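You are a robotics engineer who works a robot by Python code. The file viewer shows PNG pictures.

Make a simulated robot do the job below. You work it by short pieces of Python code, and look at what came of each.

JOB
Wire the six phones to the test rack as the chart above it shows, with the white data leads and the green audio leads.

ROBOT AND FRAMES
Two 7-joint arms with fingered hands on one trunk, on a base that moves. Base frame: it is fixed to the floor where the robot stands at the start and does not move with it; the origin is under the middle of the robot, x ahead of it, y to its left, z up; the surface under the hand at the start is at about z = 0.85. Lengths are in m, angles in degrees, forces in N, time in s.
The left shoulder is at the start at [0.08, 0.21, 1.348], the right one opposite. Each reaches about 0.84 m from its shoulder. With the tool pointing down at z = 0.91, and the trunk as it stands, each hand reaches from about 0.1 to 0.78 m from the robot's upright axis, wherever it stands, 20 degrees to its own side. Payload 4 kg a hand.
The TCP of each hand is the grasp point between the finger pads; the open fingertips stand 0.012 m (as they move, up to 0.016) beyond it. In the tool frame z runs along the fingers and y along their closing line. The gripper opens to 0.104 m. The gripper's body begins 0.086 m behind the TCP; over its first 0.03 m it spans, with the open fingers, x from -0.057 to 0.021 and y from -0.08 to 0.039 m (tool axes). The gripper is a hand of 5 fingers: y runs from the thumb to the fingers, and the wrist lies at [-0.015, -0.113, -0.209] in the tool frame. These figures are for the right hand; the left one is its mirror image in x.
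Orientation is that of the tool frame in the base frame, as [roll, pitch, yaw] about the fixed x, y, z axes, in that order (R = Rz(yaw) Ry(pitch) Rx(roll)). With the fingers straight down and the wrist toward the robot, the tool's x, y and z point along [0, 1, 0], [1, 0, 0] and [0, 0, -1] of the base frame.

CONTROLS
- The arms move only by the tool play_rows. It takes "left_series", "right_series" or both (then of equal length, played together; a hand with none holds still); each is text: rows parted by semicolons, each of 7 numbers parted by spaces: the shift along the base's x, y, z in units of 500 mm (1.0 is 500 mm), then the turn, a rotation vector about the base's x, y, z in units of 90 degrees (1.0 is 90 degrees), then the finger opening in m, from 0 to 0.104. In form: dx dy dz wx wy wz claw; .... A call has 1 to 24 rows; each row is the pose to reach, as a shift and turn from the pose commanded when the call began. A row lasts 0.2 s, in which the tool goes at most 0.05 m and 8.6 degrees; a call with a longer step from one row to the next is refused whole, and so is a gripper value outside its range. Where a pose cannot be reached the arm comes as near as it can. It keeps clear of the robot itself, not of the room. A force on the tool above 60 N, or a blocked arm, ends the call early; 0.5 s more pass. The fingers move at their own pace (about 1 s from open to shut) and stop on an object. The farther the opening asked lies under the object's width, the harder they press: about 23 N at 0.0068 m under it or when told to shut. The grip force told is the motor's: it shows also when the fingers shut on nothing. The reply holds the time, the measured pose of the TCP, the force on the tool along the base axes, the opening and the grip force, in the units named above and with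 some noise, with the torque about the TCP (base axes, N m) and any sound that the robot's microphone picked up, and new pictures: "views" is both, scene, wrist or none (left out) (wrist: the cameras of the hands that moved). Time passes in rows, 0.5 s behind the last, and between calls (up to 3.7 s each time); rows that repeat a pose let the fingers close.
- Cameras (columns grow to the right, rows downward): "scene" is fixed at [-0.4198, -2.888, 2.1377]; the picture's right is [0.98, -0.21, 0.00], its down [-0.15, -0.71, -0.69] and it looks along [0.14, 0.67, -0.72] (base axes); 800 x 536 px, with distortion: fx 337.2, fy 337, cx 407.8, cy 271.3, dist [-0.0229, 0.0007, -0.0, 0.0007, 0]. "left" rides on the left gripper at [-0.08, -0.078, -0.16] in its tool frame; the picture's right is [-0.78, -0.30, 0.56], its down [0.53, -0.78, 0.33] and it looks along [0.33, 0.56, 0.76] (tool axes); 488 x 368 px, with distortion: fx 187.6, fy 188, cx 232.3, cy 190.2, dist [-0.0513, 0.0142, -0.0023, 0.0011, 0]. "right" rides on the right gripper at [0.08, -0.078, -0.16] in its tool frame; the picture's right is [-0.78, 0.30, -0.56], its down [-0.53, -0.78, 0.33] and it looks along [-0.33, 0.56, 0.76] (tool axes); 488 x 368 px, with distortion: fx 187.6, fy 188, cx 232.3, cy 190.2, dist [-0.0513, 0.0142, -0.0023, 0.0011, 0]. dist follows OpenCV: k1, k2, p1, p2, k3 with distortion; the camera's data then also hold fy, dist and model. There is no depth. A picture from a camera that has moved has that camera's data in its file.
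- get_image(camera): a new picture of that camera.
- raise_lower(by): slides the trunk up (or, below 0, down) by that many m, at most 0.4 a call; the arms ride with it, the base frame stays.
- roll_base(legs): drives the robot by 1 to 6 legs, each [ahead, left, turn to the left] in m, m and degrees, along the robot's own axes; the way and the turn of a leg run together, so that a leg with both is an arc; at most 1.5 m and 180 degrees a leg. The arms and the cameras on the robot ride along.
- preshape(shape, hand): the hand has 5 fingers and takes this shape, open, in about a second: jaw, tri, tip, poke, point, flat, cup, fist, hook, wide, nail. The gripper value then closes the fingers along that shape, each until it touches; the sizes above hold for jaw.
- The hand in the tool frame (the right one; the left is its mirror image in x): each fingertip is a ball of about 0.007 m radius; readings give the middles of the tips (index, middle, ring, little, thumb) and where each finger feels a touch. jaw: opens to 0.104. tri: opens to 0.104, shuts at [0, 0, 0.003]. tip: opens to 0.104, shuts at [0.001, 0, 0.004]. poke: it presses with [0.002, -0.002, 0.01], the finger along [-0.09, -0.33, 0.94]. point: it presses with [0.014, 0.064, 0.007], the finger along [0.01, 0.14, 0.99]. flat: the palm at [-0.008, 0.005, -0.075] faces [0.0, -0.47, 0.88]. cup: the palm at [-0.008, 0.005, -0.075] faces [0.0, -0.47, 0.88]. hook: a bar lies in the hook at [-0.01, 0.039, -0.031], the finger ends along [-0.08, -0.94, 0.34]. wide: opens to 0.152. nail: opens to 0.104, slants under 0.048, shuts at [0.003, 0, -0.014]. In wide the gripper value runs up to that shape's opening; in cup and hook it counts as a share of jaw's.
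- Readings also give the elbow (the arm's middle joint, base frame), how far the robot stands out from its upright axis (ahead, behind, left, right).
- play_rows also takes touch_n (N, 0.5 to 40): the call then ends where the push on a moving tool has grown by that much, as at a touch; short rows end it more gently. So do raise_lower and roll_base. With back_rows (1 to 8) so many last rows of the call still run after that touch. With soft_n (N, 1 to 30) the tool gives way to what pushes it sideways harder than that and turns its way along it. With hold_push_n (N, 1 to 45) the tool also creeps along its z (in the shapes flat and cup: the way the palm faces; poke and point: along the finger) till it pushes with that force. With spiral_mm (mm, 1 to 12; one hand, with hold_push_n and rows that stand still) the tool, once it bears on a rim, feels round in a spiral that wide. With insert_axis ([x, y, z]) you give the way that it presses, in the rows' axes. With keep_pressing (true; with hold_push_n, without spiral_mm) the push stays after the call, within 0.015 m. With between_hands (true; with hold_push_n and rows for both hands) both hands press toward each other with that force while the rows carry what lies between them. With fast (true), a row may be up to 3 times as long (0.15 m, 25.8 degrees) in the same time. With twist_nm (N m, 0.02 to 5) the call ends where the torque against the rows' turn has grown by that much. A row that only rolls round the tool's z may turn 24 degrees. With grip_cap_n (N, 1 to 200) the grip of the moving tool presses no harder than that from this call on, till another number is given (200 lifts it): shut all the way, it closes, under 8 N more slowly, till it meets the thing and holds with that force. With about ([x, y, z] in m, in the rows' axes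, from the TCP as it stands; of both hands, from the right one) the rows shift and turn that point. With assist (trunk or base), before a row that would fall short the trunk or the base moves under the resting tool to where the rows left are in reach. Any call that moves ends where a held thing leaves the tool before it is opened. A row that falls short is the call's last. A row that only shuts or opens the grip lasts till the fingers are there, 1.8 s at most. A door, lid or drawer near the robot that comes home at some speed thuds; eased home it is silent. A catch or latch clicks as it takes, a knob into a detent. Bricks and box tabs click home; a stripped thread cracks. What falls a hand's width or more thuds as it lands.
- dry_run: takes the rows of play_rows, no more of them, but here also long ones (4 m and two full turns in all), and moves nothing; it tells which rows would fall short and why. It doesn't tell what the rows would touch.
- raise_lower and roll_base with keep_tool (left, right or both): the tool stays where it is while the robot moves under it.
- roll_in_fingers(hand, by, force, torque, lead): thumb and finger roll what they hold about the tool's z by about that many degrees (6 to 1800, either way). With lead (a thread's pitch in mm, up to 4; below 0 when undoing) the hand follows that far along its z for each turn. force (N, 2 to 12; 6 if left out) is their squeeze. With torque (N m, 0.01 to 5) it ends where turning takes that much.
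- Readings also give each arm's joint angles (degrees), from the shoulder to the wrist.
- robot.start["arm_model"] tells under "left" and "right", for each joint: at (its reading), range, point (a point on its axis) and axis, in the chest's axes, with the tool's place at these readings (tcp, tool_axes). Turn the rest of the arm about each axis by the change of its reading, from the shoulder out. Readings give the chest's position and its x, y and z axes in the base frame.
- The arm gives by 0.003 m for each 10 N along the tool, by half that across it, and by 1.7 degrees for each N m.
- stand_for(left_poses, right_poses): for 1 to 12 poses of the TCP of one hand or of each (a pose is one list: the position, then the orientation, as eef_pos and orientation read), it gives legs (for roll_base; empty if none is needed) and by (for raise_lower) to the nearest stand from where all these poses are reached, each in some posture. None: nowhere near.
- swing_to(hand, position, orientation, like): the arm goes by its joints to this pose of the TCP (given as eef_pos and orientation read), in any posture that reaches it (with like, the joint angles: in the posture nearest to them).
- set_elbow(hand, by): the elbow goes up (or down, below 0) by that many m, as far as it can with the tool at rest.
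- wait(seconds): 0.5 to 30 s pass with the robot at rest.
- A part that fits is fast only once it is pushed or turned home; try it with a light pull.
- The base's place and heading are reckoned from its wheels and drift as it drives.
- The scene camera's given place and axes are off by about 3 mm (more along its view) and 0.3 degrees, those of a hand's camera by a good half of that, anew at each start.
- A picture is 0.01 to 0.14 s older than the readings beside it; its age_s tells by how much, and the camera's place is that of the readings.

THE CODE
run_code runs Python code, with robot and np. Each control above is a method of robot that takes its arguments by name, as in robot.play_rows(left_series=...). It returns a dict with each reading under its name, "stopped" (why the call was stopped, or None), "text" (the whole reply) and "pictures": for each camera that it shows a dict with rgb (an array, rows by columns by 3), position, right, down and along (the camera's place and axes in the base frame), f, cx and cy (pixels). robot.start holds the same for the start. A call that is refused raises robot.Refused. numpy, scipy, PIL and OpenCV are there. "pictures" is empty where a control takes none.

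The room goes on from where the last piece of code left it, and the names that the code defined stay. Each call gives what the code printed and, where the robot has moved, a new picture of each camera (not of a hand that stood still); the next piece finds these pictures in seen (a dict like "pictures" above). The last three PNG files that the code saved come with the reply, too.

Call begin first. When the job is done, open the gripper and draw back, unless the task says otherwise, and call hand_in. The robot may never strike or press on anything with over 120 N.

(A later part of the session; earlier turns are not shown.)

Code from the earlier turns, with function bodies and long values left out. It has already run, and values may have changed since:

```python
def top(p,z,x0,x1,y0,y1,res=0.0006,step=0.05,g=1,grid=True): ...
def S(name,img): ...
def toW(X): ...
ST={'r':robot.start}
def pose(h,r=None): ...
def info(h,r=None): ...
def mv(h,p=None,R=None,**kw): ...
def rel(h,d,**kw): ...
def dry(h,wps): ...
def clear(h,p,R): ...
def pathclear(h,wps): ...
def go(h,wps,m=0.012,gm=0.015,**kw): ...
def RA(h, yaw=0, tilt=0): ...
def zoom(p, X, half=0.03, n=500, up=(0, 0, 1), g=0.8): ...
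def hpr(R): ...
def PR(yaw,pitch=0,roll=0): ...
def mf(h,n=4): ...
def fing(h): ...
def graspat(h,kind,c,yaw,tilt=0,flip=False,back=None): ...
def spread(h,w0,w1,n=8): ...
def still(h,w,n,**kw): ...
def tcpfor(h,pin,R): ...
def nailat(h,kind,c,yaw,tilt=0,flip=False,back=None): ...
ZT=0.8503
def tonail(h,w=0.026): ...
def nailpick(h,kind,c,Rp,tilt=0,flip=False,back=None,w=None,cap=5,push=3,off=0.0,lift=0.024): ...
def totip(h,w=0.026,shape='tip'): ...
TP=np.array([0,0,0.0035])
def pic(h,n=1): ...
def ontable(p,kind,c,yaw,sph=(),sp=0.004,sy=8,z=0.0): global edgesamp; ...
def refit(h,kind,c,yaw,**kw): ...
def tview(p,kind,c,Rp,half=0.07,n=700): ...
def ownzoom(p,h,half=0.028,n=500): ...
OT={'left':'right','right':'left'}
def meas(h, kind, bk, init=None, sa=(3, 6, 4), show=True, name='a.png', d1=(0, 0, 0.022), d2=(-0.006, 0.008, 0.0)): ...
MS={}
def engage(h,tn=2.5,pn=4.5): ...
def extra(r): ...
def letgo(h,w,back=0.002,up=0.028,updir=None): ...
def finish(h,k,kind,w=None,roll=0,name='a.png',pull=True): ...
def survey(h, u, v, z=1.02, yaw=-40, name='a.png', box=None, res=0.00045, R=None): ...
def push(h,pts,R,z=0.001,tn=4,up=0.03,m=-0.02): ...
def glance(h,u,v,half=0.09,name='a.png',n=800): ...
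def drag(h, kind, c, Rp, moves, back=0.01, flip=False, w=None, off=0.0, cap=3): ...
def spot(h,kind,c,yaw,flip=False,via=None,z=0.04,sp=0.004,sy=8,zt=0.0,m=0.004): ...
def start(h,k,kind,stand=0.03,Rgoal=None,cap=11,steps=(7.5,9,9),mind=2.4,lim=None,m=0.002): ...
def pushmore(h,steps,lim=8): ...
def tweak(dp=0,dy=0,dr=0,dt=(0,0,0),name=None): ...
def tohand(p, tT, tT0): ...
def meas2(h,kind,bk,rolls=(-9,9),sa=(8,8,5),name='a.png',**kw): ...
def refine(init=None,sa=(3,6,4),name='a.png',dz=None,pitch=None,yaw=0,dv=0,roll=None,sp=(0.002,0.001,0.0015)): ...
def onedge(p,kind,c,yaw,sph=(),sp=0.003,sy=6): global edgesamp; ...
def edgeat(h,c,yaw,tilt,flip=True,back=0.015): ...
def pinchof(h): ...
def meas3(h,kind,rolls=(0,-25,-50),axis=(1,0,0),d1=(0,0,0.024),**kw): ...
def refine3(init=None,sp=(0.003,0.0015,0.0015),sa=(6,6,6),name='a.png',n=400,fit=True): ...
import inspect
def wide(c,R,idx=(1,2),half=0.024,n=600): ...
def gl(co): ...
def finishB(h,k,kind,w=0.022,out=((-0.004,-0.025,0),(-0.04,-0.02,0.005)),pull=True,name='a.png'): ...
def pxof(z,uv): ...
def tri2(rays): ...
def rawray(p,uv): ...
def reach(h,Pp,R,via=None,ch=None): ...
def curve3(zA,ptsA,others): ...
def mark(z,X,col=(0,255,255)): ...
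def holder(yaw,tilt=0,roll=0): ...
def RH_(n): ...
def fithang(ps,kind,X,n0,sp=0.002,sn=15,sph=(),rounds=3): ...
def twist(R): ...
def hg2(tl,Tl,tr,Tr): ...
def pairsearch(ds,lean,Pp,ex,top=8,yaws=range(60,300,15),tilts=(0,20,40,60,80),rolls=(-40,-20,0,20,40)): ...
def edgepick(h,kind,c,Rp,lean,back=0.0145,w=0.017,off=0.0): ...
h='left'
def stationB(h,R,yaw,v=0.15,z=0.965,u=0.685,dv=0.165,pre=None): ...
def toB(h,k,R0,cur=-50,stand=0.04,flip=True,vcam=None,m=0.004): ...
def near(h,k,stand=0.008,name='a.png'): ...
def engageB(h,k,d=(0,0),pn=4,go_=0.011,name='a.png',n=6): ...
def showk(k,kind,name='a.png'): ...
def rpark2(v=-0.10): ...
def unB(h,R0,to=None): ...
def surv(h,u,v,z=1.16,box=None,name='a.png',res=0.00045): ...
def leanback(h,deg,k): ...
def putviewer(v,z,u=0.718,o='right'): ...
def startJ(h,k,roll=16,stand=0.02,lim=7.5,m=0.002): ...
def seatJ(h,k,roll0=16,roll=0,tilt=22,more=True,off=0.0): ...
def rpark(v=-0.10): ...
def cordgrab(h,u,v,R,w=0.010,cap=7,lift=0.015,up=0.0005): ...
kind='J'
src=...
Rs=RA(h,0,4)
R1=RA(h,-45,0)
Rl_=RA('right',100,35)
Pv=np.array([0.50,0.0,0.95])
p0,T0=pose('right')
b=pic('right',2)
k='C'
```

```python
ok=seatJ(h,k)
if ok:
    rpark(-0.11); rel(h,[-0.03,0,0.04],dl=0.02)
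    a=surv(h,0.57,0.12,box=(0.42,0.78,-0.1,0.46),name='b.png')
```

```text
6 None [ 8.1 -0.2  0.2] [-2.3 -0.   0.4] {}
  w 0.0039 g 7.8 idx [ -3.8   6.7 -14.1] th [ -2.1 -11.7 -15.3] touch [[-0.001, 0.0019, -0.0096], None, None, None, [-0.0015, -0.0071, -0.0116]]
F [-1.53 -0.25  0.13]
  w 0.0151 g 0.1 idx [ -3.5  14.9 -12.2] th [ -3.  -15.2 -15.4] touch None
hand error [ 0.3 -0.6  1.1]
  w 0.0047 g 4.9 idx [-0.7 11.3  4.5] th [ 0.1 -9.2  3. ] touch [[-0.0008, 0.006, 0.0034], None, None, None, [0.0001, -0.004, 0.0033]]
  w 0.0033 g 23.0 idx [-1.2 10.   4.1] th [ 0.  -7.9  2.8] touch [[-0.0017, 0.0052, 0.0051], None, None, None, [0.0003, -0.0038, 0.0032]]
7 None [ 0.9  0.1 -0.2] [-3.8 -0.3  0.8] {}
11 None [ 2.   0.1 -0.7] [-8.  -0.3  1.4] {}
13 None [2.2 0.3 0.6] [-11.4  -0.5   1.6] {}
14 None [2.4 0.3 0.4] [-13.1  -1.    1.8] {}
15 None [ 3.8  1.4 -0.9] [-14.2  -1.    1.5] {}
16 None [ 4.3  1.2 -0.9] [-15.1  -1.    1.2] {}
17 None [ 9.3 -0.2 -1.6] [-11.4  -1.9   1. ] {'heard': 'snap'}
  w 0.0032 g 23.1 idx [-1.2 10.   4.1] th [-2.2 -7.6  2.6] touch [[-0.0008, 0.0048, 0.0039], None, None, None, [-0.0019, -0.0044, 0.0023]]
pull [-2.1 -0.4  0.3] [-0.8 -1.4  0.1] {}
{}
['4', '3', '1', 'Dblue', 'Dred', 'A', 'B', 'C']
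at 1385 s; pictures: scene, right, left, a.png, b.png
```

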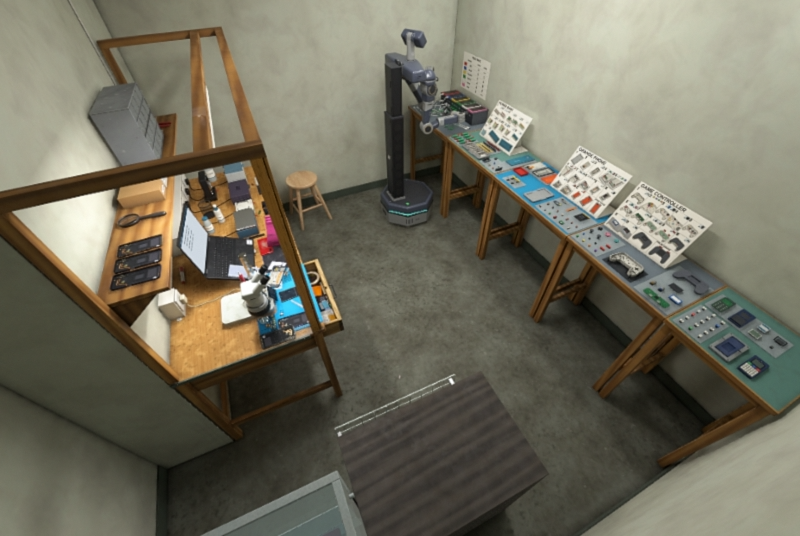

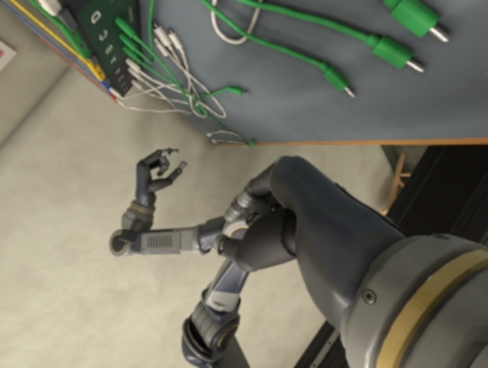

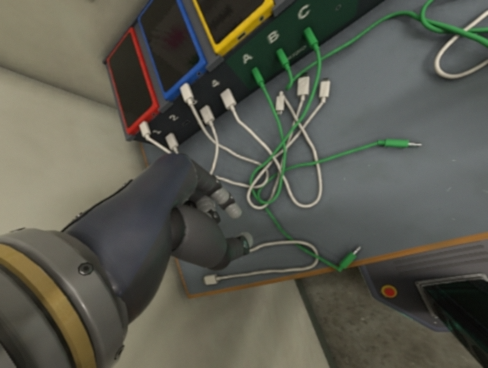

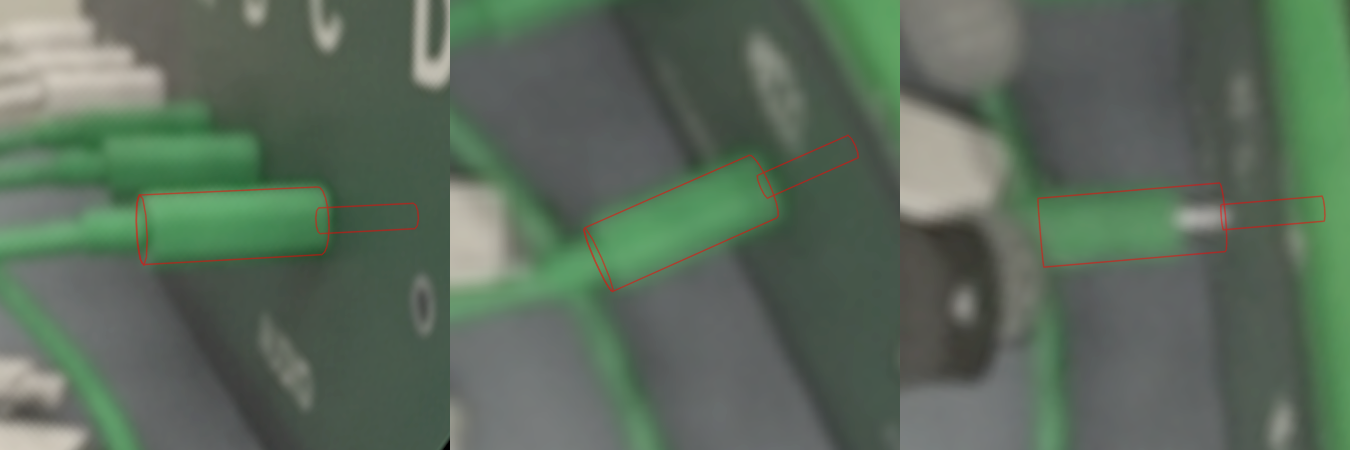

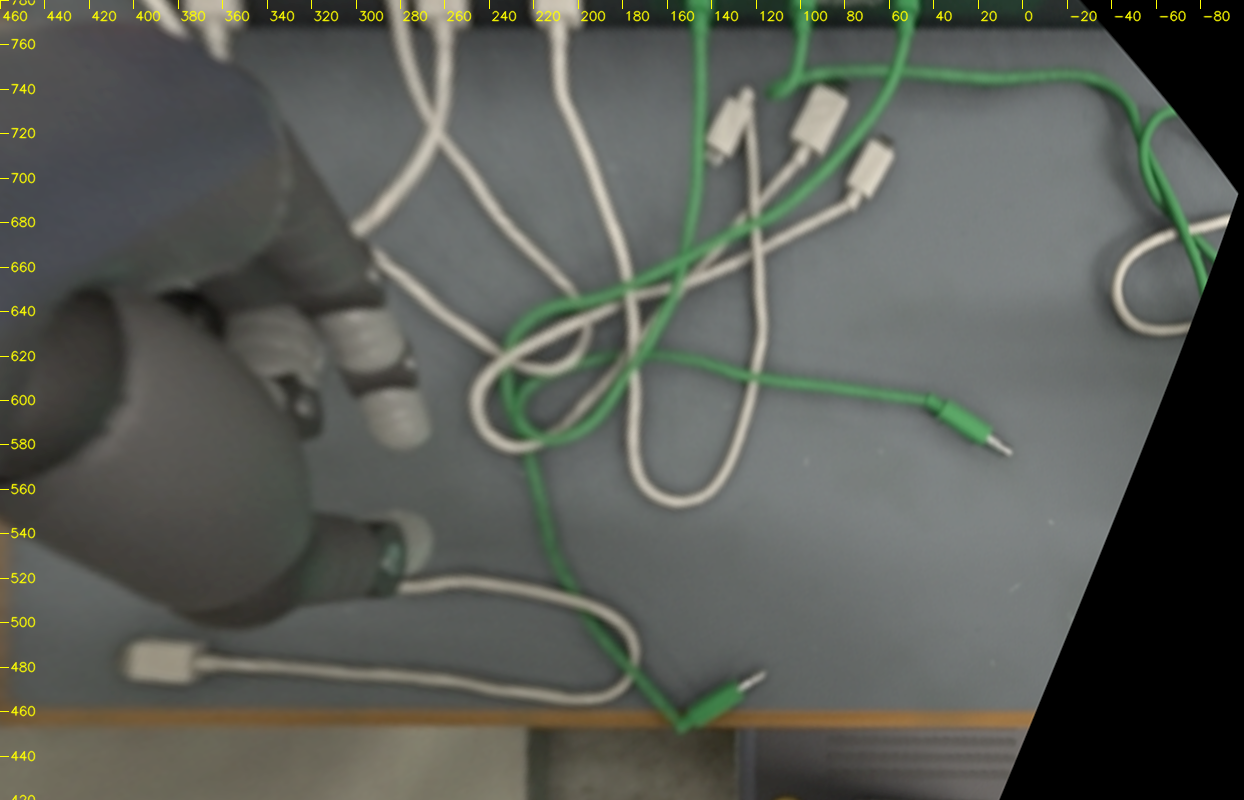

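```python
kind='J'; c,Rp=ontable(MS['sv'],'J',[0.4695,0.127],-58,sp=0.003,sy=6); yaw=hpr(Rp)[0]
t,R=graspat(h,kind,c,yaw,back=0.007)
print(reach(h,t+[0,0,0.04],R),reach(h,t,R))
go(h,[(t+[0.0,0.015,0.09],R),(t+[-0.005,0.012,0.04],R)],m=0.004,chunk=8,hold=2,w=0.015); info(h)
p,c,Rp=refit(h,kind,c,yaw,sp=0.002,sy=5); S('a.png',tview(p,kind,c,Rp,0.05,500))
```

```text
J front [469.4 128.1 854.9] ypr [-58.    0.1   0. ] n [41] rms [0.11] sd [0.4 0.3 0.6 1.4 1.4 1. ] 
(array([-52., -38.,  24., 135., -19., -84.,  66.]), 12, 7, array([0.126, 0.261, 1.048])) (array([-48., -39.,  19., 128., -22., -76.,  70.]), 19, 10, array([0.116, 0.258, 1.053]))
left p [0.4596 0.1471 0.9011] x [-0.53  0.85  0.  ] z [-0. -0. -1.] F [0.9 0.9 0.9] T [ 0.02 -0.02  0.01] w 0.0137 g 0.0 
   q [-49.8, -42.4, 23.6, 135.8, -18.2, -80.6, 67.5] elb [0.11  0.271 1.064] stop None
J front [469.4 128.5 854.9] ypr [-63.   -0.2  -0.2] n [49] rms [0.13] sd [0.4 0.3 0.6 1.4 1.4 1. ]
at 1388 s; pictures: scene, left, a.png
```

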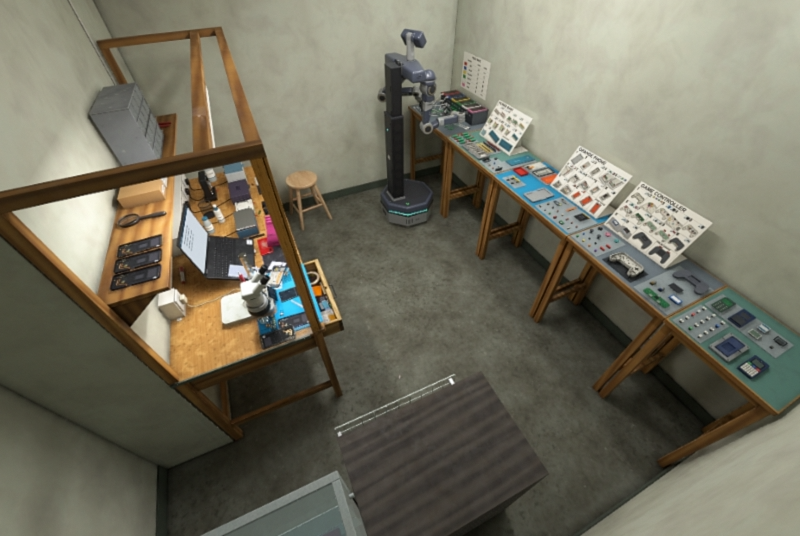

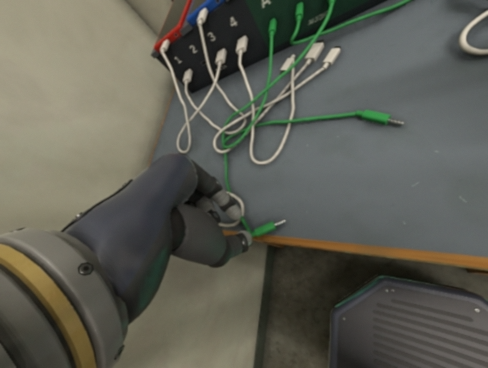

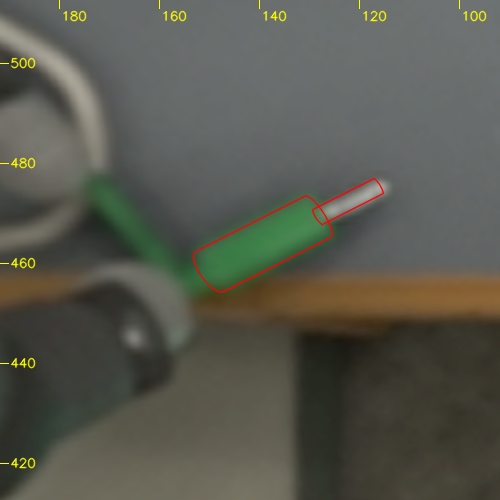

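```python
c,Rp=drag(h,kind,c,Rp,[(0.025,-0.004,-4),(0.052,-0.012,-10)],back=0.010,w=0.014)
GC2=(c.copy(),Rp.copy())
Rq=RA(h,-90,0)
go(h,[([0.53,0.2,0.94],RA(h,-80,0)),([0.53,0.39,0.93],Rq)],m=0.004,chunk=8,hold=2,w=0.02); info(h)
a=pic(h,2); MS['sv']=a; S('a.png',top(a,ZT+0.005,0.44,0.70,0.06,0.47,0.0004,0.02,g=0.8,grid=False))
```

```text
STOPPED stopped in row 12 (left hand): the force on the tool changed by as much as was asked; the commanded pose now lies on the row's line, as far along as the tool got
down: z 0.8631 dz 0.8 dxy [-0.4 -0.1] F [-0.01  0.03  0.71]
  w 0.0138 g 0.0 idx [ 0.  13.7  3.9] th [  0.4 -15.2   3.8] touch [[-0.0029, 0.0156, 0.0111], None, None, None, None]
  w 0.0 g 3.7 idx [-1.5  9.5  6. ] th [ 0.5 -8.9  4.2] touch [[-0.0007, 0.0044, 0.0069], None, None, None, [0.0002, -0.0038, 0.0058]]
  w 0.0 g 3.0 idx [-1.5  9.5  6. ] th [-0.4 -9.7  4. ] touch [[-0.0007, 0.0046, 0.0065], None, None, None, [0.0002, -0.0039, 0.0062]]
[-0.02  0.25  0.56]
left p [0.5321 0.3901 0.9285] x [0. 1. 0.] z [-0.  0. -1.] F [0.9 0.  0.8] T [-0.01  0.    0.  ] w 0.02 g 0.1 
   q [-63.7, -52.7, 92.9, 98.6, 66.8, -62.9, -23.1] elb [0.136 0.311 1.086] stop None
at 1405 s; pictures: scene, left, a.png
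```

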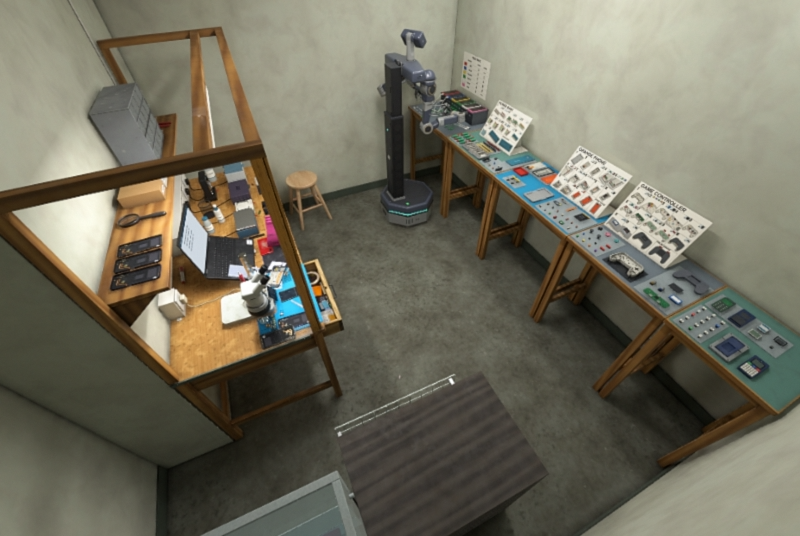

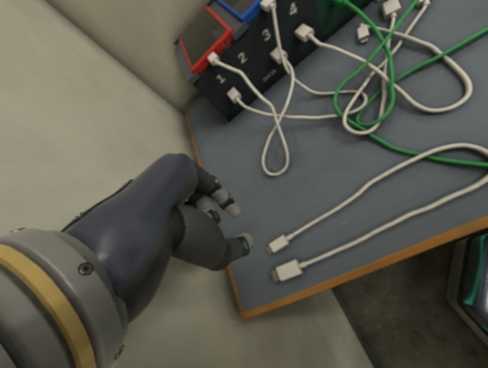

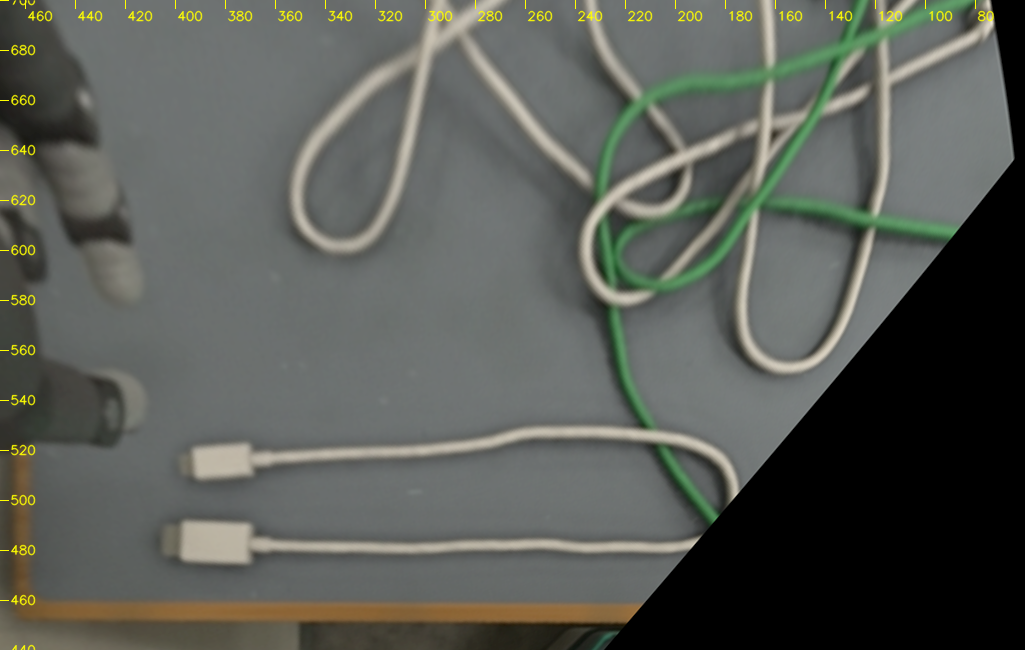

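```python
kind='C'; c,Rp=ontable(a,'C',[0.5148,0.393],93,sp=0.002,sy=5)
c,Rp=drag(h,kind,c,Rp,[(0.018,-0.002,-3),(0.036,-0.006,-8)],back=0.011,w=0.019,flip=True); info(h)
rel(h,[0,0,0.025],dl=0.015); tonail(h,0.022)
p,c,Rp=spot(h,kind,c,hpr(Rp)[0],flip=True,sp=0.003,sy=7); S('a.png',tview(p,kind,c,Rp,0.07,600)); info(h)
```

```text
C front [515.2 392.4 853.7] ypr [94.4  0.3 -0.2] n [47] rms [0.09] sd [0.3 0.3 0.6 1.4 1.4 1. ] 
STOPPED stopped in row 13 (left hand): the force on the tool changed by as much as was asked; the commanded pose now lies on the row's line, as far along as the tool got
down: z 0.8638 dz 1.5 dxy [-1.7  0.2] F [-0.2  -0.21  0.47]
  w 0.0195 g 0.1 idx [ 0.2 17.4  4. ] th [  0.8 -17.3   3.1] touch [[-0.0028, 0.0178, 0.012], None, None, None, None]
  w 0.006 g 2.9 idx [-2.5  6.6  4.3] th [  0.1 -10.3   3.1] touch [[-0.0023, 0.0041, 0.007], None, None, None, [-0.0012, -0.0054, 0.0071]]
  w 0.0 g 2.8 idx [-1.9  3.8  3.8] th [-0.1 -8.7  3.3] touch [[-0.0008, -0.0009, 0.0053], None, None, None, [0.0001, -0.0077, 0.0079]]
[-1.43  0.3   2.78]
left p [0.5512 0.3765 0.8936] x [0.06 1.   0.  ] z [-0.  0. -1.] F [ 0.6  0.8 -0.4] T [ 0.   -0.04 -0.01] w 0.0201 g 0.0 
   q [-67.2, -49.6, 90.1, 94.1, 65.2, -58.9, -26.6] elb [0.15  0.315 1.078] stop None
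Traceback (most recent call last):
  File "code195", line 5, in <module>
    p,c,Rp=spot(h,kind,c,hpr(Rp)[0],flip=True,sp=0.003,sy=7); S('a.png',tview(p,kind,c,Rp,0.07,600)); info(h)
           ~~~~^^^^^^^^^^^^^^^^^^^^^^^^^^^^^^^^^^^^^^^^^^^^^
  File "code75", line 6, in spot
    go(h,(via or [])+[(t,R)],chunk=8,hold=2,m=m,gm=0.005,dl=0.025)
    ~~^^^^^^^^^^^^^^^^^^^^^^^^^^^^^^^^^^^^^^^^^^^^^^^^^^^^^^^^^^^^
  File "code10", line 34, in go
    if c[0]<m or g<gm: raise Abort(f'clearance {c} handgap {g}')
                       ^^^^^^^^^^^^^^^^^^^^^^^^^^^^^^^^^^^^^^^^^
Abort: clearance (np.float64(-0.002), np.int64(12), 'leftwall') handgap 0.376
at 1424 s; pictures: scene, left
```

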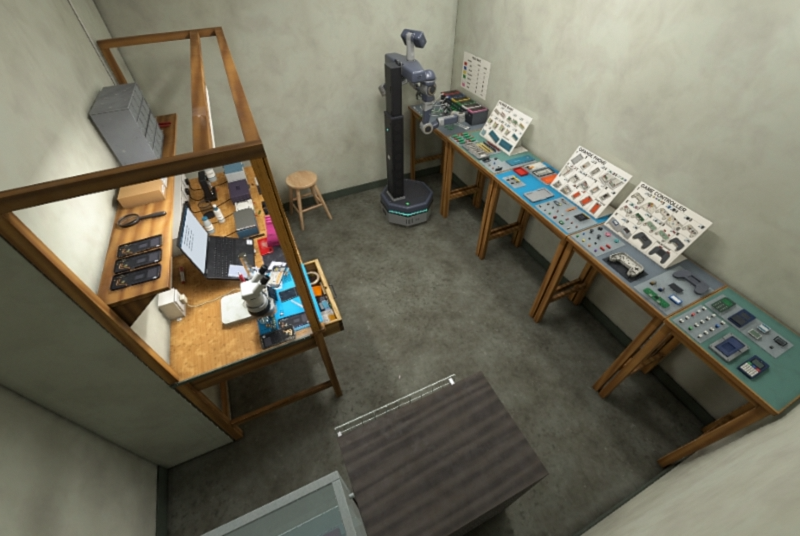

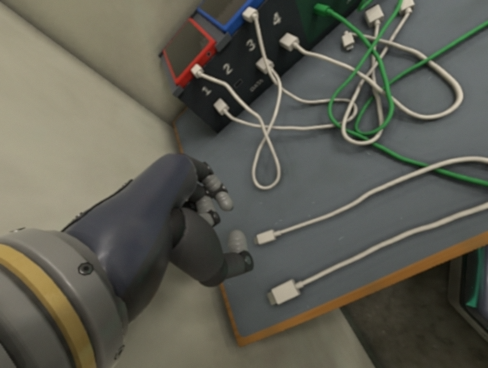

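```python
p,c,Rp=refit(h,kind,c,hpr(Rp)[0],sp=0.005,sy=8); im0=tview(p,kind,c,Rp,0.06,500)
t,R=nailat(h,kind,c,hpr(Rp)[0],flip=True,back=0.012); print(clear(h,t+[0,0,0.02],R))
S('a.png',im0)
```

```text
C front [548.7 387.3 853.8] ypr [76.9 -0.2 -1.3] n [46] rms [0.13] sd [0.4 0.3 0.6 1.4 1.4 1.1] 
(np.float64(0.005), np.int64(12), 'leftwall')
at 1424 s; pictures: a.png
```

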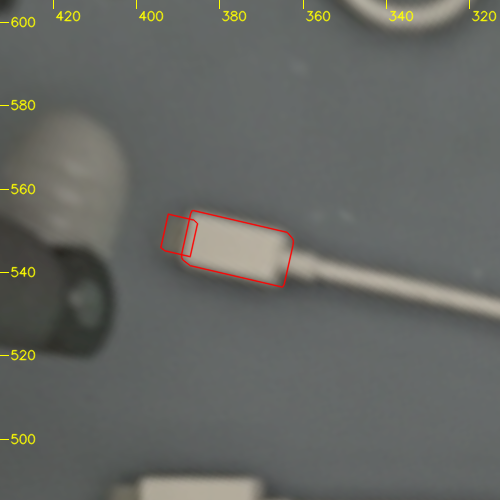

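```python
pin=c-Rp[:,0]*0.012; Rp2=PR(84); c2=pin+Rp2[:,0]*0.012
t,R=nailat(h,kind,c2,84,flip=True,back=0.012); print(clear(h,t+[0,0,0.02],R))
nailpick(h,kind,c2,Rp2,flip=True,back=0.012,lift=0.006); info(h)
ims=[ownzoom(pic(h,2),h,n=350)]
for cap in (8,10,12,14):
    r=still(h,0.0,4,grip_cap_n=cap); fing(h); print(r['stopped'],extra(r)); ims.append(ownzoom(pic(h,2),h,n=350))
    if r[h+'_grip_width']<0.004: break
S('a.png',np.hstack(ims))
```

```text
(np.float64(0.018), np.int64(12), 'leftwall')
STOPPED stopped in row 11 (left hand): the force on the tool changed by as much as was asked; the commanded pose now lies on the row's line, as far along as the tool got
touch at [-0.1  0.2 -0.2]
None [-0.6 -0.7 -1.4] [0.11, 0.01, 1.77]
  w 0.0233 g 0.1 idx [ -2.2  18.1 -13.8] th [ -1.5 -19.  -15.1] touch [[-0.0059, 0.0139, -0.0066], None, None, None, None]
None [-0.8 -0.3 -1.5] [1.22, 0.58, 3.16]
  w 0.0096 g 5.0 idx [ -4.1   9.9 -14. ] th [ -3.1 -13.3 -15.5] touch [[-0.0039, 0.0084, -0.0095], None, None, None, [-0.0035, -0.0087, -0.0124]]
  w 0.0068 g 4.8 idx [ -4.1   9.3 -13.8] th [ -3.1 -13.4 -15.1] touch [[-0.0013, 0.0046, -0.0104], None, None, None, [-0.0011, -0.0072, -0.0099]]
left p [0.5454 0.3778 0.8489] x [ 0.11  0.99 -0.  ] z [ 0. -0. -1.] F [-0.3  0.1  0.1] T [ 0.02 -0.02 -0.01] w 0.0068 g 4.8 
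   q [-66.4, -46.3, 87.1, 87.5, 67.3, -54.6, -36.4] elb [0.149 0.301 1.064] stop None
  w 0.0057 g 8.5 idx [ -4.1   9.3 -13.8] th [ -2.3 -12.1 -14.7] touch [[-0.0015, 0.0046, -0.0097], None, None, None, [-0.002, -0.007, -0.0083]]
None {}
  w 0.0049 g 9.6 idx [ -4.1   9.3 -13.8] th [ -3.  -13.2 -13.8] touch [[-0.0005, 0.0031, -0.0103], None, None, None, [0.0, -0.0071, -0.0086]]
None {}
  w 0.0049 g 12.2 idx [ -3.2   8.8 -13.4] th [ -2.4 -12.4 -15.7] touch [[-0.0017, 0.0044, -0.0092], None, None, None, [-0.0028, -0.007, -0.0088]]
None {}
  w 0.0046 g 13.8 idx [ -4.3   7.2 -13.2] th [ -2.4 -12.4 -15.7] touch [[-0.0028, 0.0035, -0.0107], None, None, None, [-0.0035, -0.0082, -0.0083]]
None {}
at 1436 s; pictures: scene, left, a.png
```

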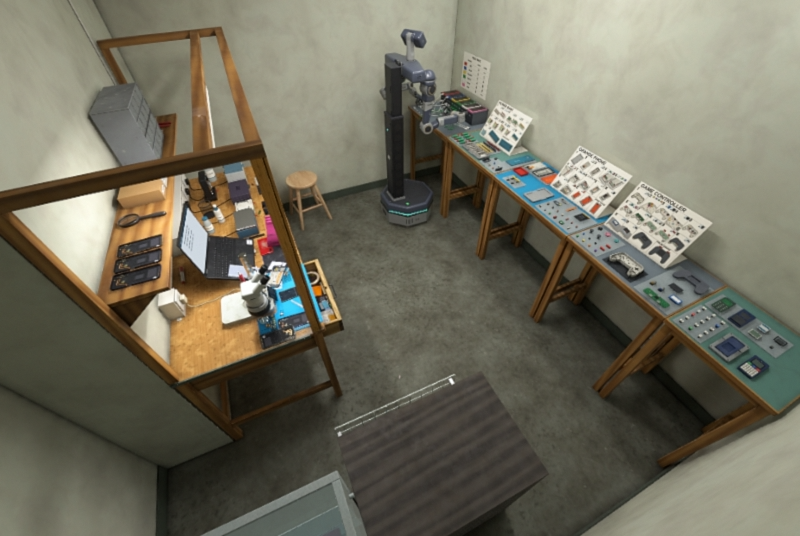

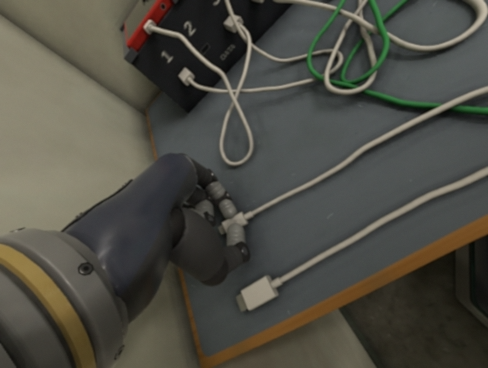

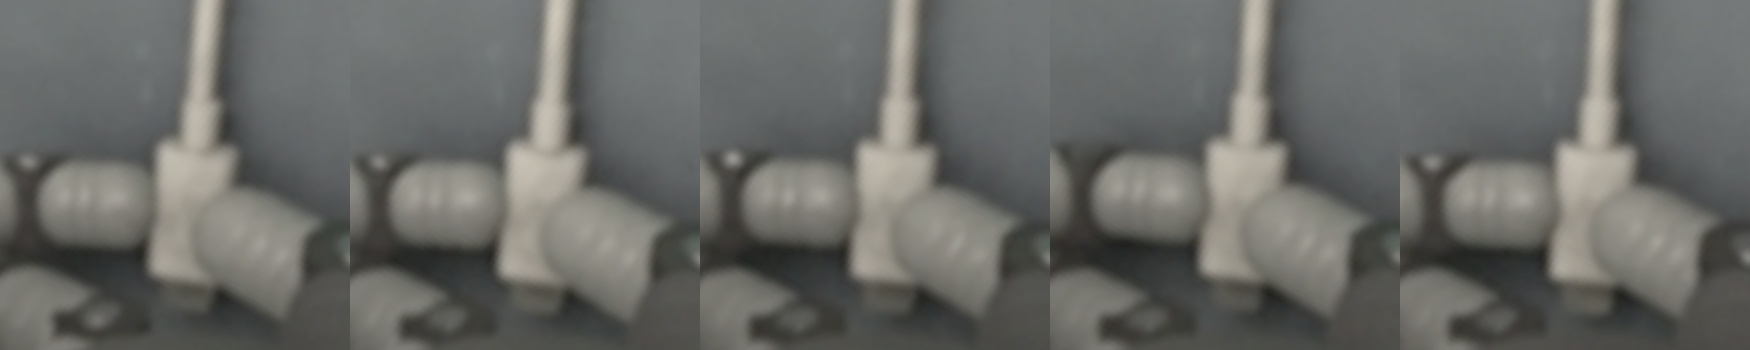

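```python
still(h,0.0,2,grip_cap_n=8); fing(h)
RL=RA(h,-90,0); p0,T0=pose(h)
go(h,[(p0+[0,-0.005,0.03],T0),(tcpfor(h,[0.555,0.325,0.955],RL),RL)],m=0.004,dl=0.008,chunk=8,hold=2); fing(h); info(h)
RR=RA('right',95,68); PRr=np.array([0.555,0.27,0.945]); tR=PRr-RR@TP-RR[:,2]*0.06
wR=[([0.53,-0.02,1.0],RA('right',95,80)),(tR+[-0.05,0,0.0],RR)]
print(pathclear('right',wR),dry('right',wR)[:80],reach('right',PRr,RR))
go('right',wR,m=0.004,chunk=8,hold=2,w=0.018); b0=pic('right',2)
go('right',[(tR+[0.035,0,0.0],RR)],m=0.004,chunk=8,hold=2); b=pic('right',2); a=pic(h,2)
zs=[zoom(x,PRr,0.05,500) for x in (a,b0,b)]; S('a.png',np.hstack([z['rgb'] for z in zs]))
```

```text
w 0.0045 g 8.5 idx [ -4.3   7.2 -13.2] th [ -3.2 -11.3 -13.4] touch [[-0.0018, 0.0033, -0.0099], None, None, None, [-0.0029, -0.0081, -0.0085]]
  w 0.0045 g 7.8 idx [ -4.3   7.2 -13.2] th [ -2.4 -12.  -14.6] touch [[-0.0024, 0.0029, -0.011], None, None, None, [-0.0038, -0.0082, -0.0101]]
left p [0.5575 0.3284 0.9394] x [-0.  1.  0.] z [-0.  0. -1.] F [0.3 0.3 0.8] T [ 0.01  0.01 -0.02] w 0.0045 g 7.8 
   q [-67.7, -50.2, 90.3, 107.5, 56.8, -64.7, -9.0] elb [0.153 0.314 1.079] stop None
((np.float64(0.022), np.int64(12), 'sign'), np.float64(0.091)) every row is in reach
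right fingertips at the last pose, as now bent (base frame (array([-63.,  28.,   3.,  60., -14., -17.,  90.]), 44, 20, array([ 0.308, -0.201,  0.997]))
at 1449 s; pictures: scene, right, left, a.png
```

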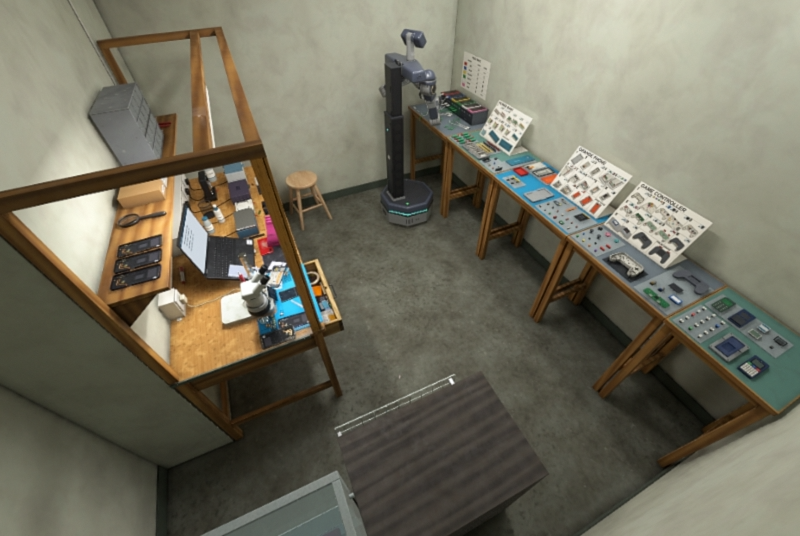

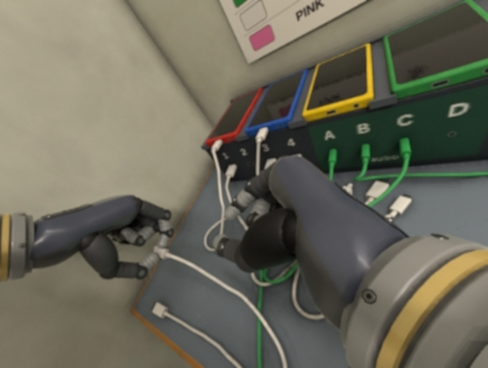

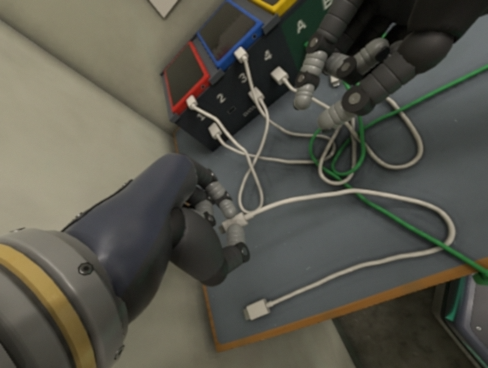

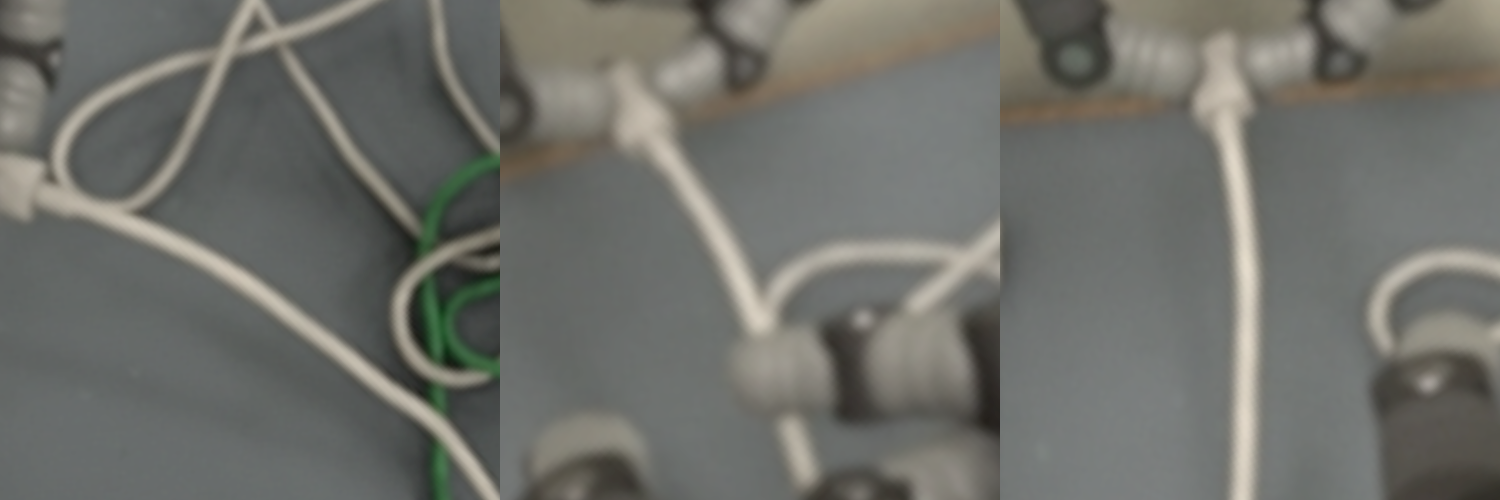

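```python
pa_=[(40,195),(80,206),(130,224),(180,247),(230,275),(280,307),(330,343),(380,383)]
pb0=[(150,130),(180,172),(205,213),(230,258),(250,297),(265,330)]
pb_=[(226,115),(233,160),(240,210),(244,260),(246,310),(246,400)]
C3=curve3(zs[0],pa_[1:6],[(zs[1],pb0),(zs[2],pb_)]); print(C3.round(4))
print(curve3(zs[0],pa_[1:6],[(zs[2],pb_)]).round(4))
```

```text
[[ 0.5552  0.3059  0.9461  5.4028]
 [ 0.5554  0.2957  0.943   3.9557]
 [ 0.5553  0.2853  0.9381  4.9939]
 [ 0.5546  0.2743  0.9316  8.7517]
 [ 0.5516  0.2624  0.9282 17.0362]]
[[0.5556 0.3062 0.9452 0.1722]
 [0.5555 0.2957 0.9428 0.0997]
 [0.5553 0.2853 0.9381 0.1841]
 [0.5545 0.2743 0.9319 0.2474]
 [0.5532 0.2627 0.9244 0.1817]]
at 1449 s; pictures: none, as the robot has not moved
```

```python
def cordtake(o,G_,RR,w=0.016,test=(0,0,0.008),name='a.png'):
    tR=np.asarray(G_)-RR@TP
    go(o,[(tR-RR[:,2]*0.04,RR),(tR-RR[:,2]*0.008,RR)],m=0.004,gm=0.006,dl=0.012,chunk=8,hold=1,w=w); mv(o,tR,RR,dl=0.004,hold=2)
    print('pinch err',((pinchof(o)-G_)*1000).round(1))
    a0=pic(OT[o],2); b0=pic(o,2); Pr0=pinchof(o)
    still(o,0.0,4,grip_cap_n=5); still(o,0.0,2,grip_cap_n=7); fing(o)
    rel(o,test,dl=0.003,hold=2); fing(o)
    a=pic(OT[o],2); b=pic(o,2); Pr=pinchof(o)
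    zs=[zoom(a0,Pr0,0.035,400),zoom(a,Pr0,0.035,400),zoom(b0,Pr0,0.035,400),zoom(b,Pr,0.035,400)]
    for z,x in zip(zs,(Pr0,Pr,Pr0,Pr)): mark(z,x)
    S(name,np.hstack([z['rgb'] for z in zs]))
    f=np.array(ST['r'][o+'_fingertips']); return np.linalg.norm(f[0]-f[4])
RR=RA('right',88,64)
print(cordtake('right',np.array([0.5545,0.2745,0.9318]),RR,test=(0,0.002,0.01)))
```

```text
pinch err [ 0.6 -0.7  0.1]
  w 0.0002 g 7.0 idx [2.1 1.4 2.7] th [-2.4 -5.5  4.8] touch None
  w 0.0002 g 7.4 idx [2.1 1.4 2.7] th [-2.4 -5.5  4.8] touch None
0.008501176389182852
at 1458 s; pictures: scene, right, a.png
```

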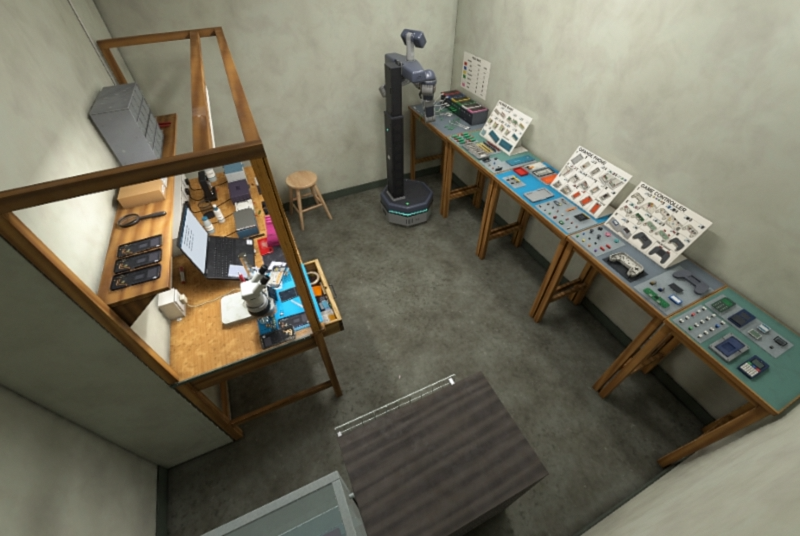

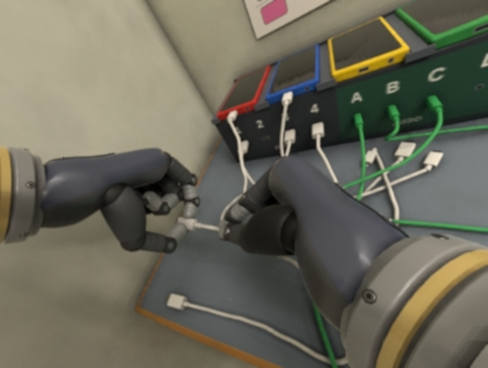

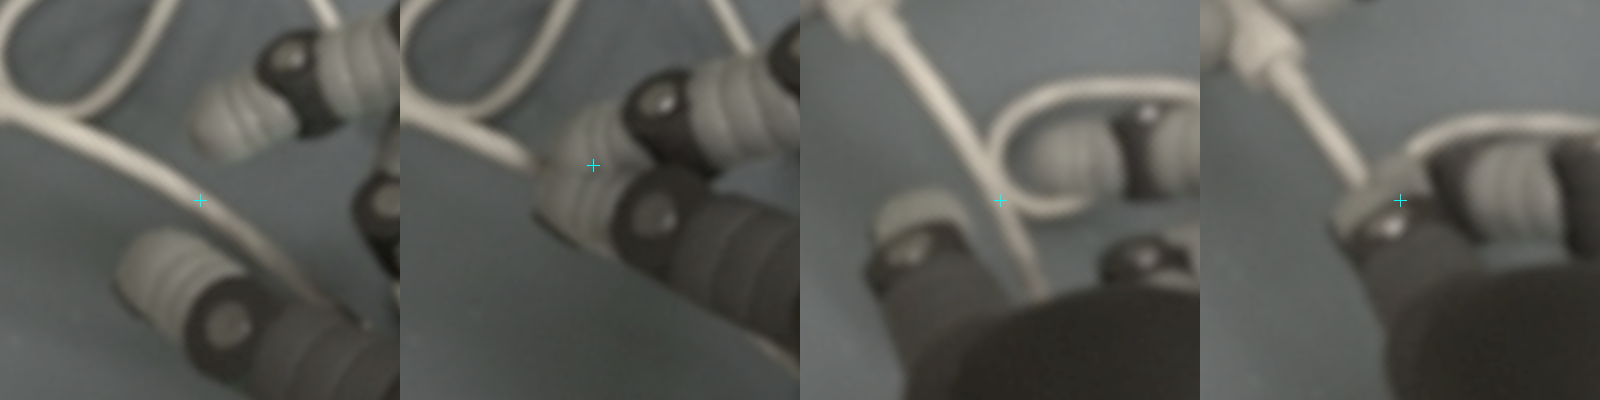

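```python
print(curve3(zs[1],pb0[1:5],[(zs[2],pb_)]).round(4))
still('right',0.016,3)
print(cordtake('right',np.array([0.555,0.2745,0.9318])+np.array([0,0.53,-0.85])*0.004,RR,test=(0,0.002,0.012)))
```

```text
[[0.5552 0.2996 0.9471 0.0742]
 [0.5551 0.2888 0.9429 0.1222]
 [0.5546 0.2775 0.9384 0.3488]
 [0.5537 0.2678 0.935  0.332 ]]
pinch err [0.2 0.4 1.1]
  w 0.0001 g 6.7 idx [0.9 4.8 5.7] th [-0.6 -6.   5. ] touch None
  w 0.0001 g 7.2 idx [0.9 4.8 5.7] th [-0.6 -6.   5. ] touch None
0.010926115503691146
at 1469 s; pictures: scene, a.png
```

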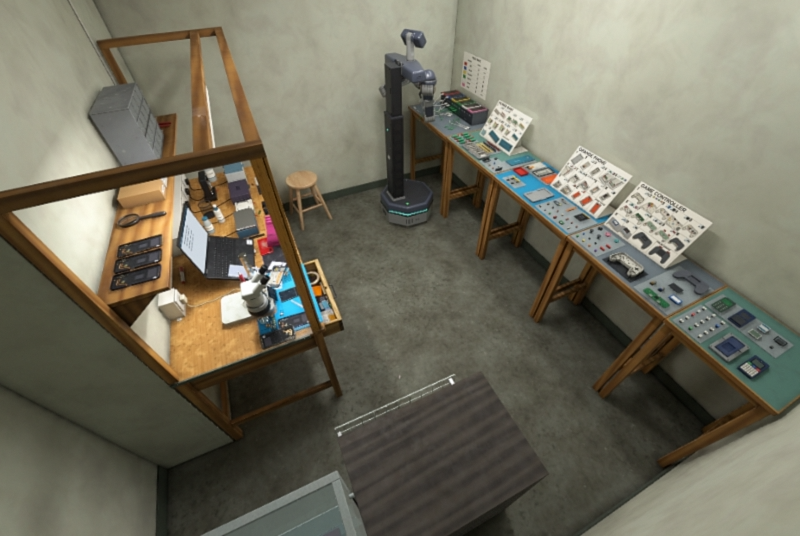

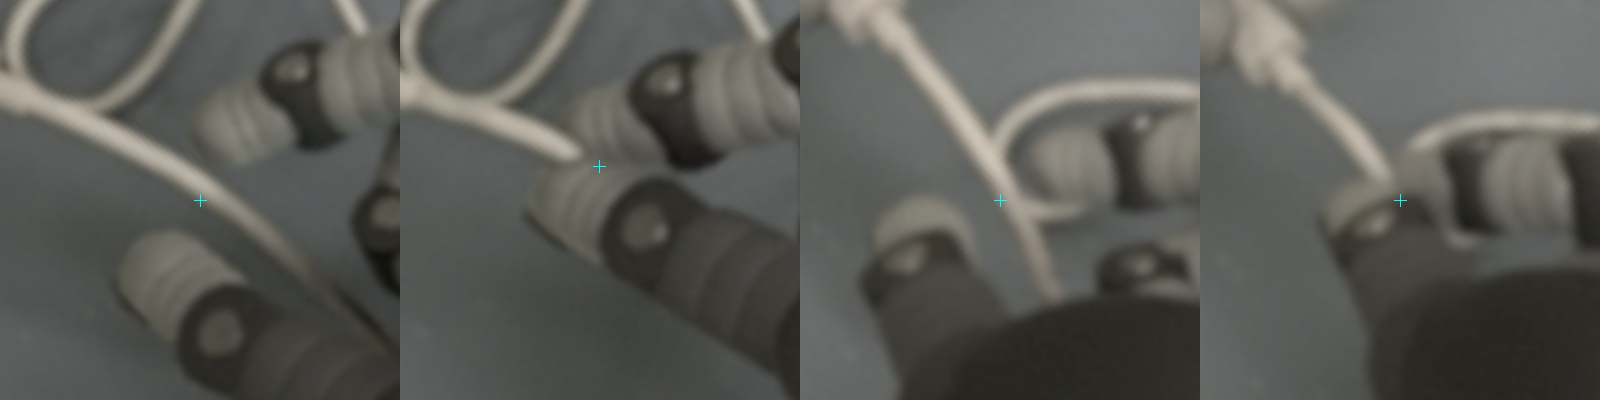

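```python
F0=mf('right',4); FL0=toW(ST['r']['left_mean force'])
for i in range(3):
    rel('right',[0,-0.002,-0.0003],dl=0.001,hold=1); F=mf('right',4); print((F-F0).round(2),(toW(ST['r']['left_mean force'])-FL0).round(2)); fing('right')
    if np.linalg.norm(F-F0)>1.0: break
```

```text
[-0.08  1.25  0.2 ] [-0.33 -1.2   0.04]
  w 0.0001 g 7.0 idx [1.3 5.6 5.4] th [-0.6 -6.   5. ] touch None
at 1473 s; pictures: scene
```

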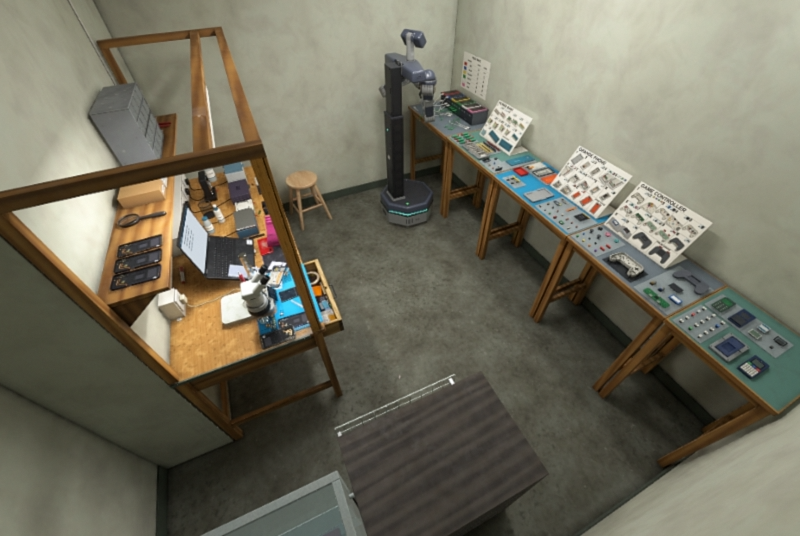

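```python
rel('right',[0,0.002,0.0003],dl=0.001,hold=1)
spread('left',0.006,0.024,4); fing('left')
rel('left',[0,0.015,0.03],dl=0.008,hold=1); fing('right')
totip('left',0.02); info('left')
a=pic('left',2); b=pic('right',2); Pr=pinchof('right')
zs=[zoom(x,Pr+[0,0.025,-0.015],0.045,500) for x in (a,b)]; S('a.png',np.hstack([z['rgb'] for z in zs]))
```

```text
w 0.0235 g 0.0 idx [ -1.9  18.7 -13. ] th [ -1.8 -20.2 -14.7] touch None
  w 0.0001 g 7.1 idx [1.3 5.6 5.4] th [-0.6 -6.   5. ] touch None
left p [0.5587 0.3434 0.9685] x [-0.  1.  0.] z [-0.  0. -1.] F [0.7 1.1 0.3] T [0.02 0.04 0.01] w 0.0178 g 0.1 
   q [-70.5, -51.2, 98.4, 107.4, 60.1, -70.8, -10.3] elb [0.161 0.321 1.08 ] stop None
at 1483 s; pictures: scene, left, a.png
```

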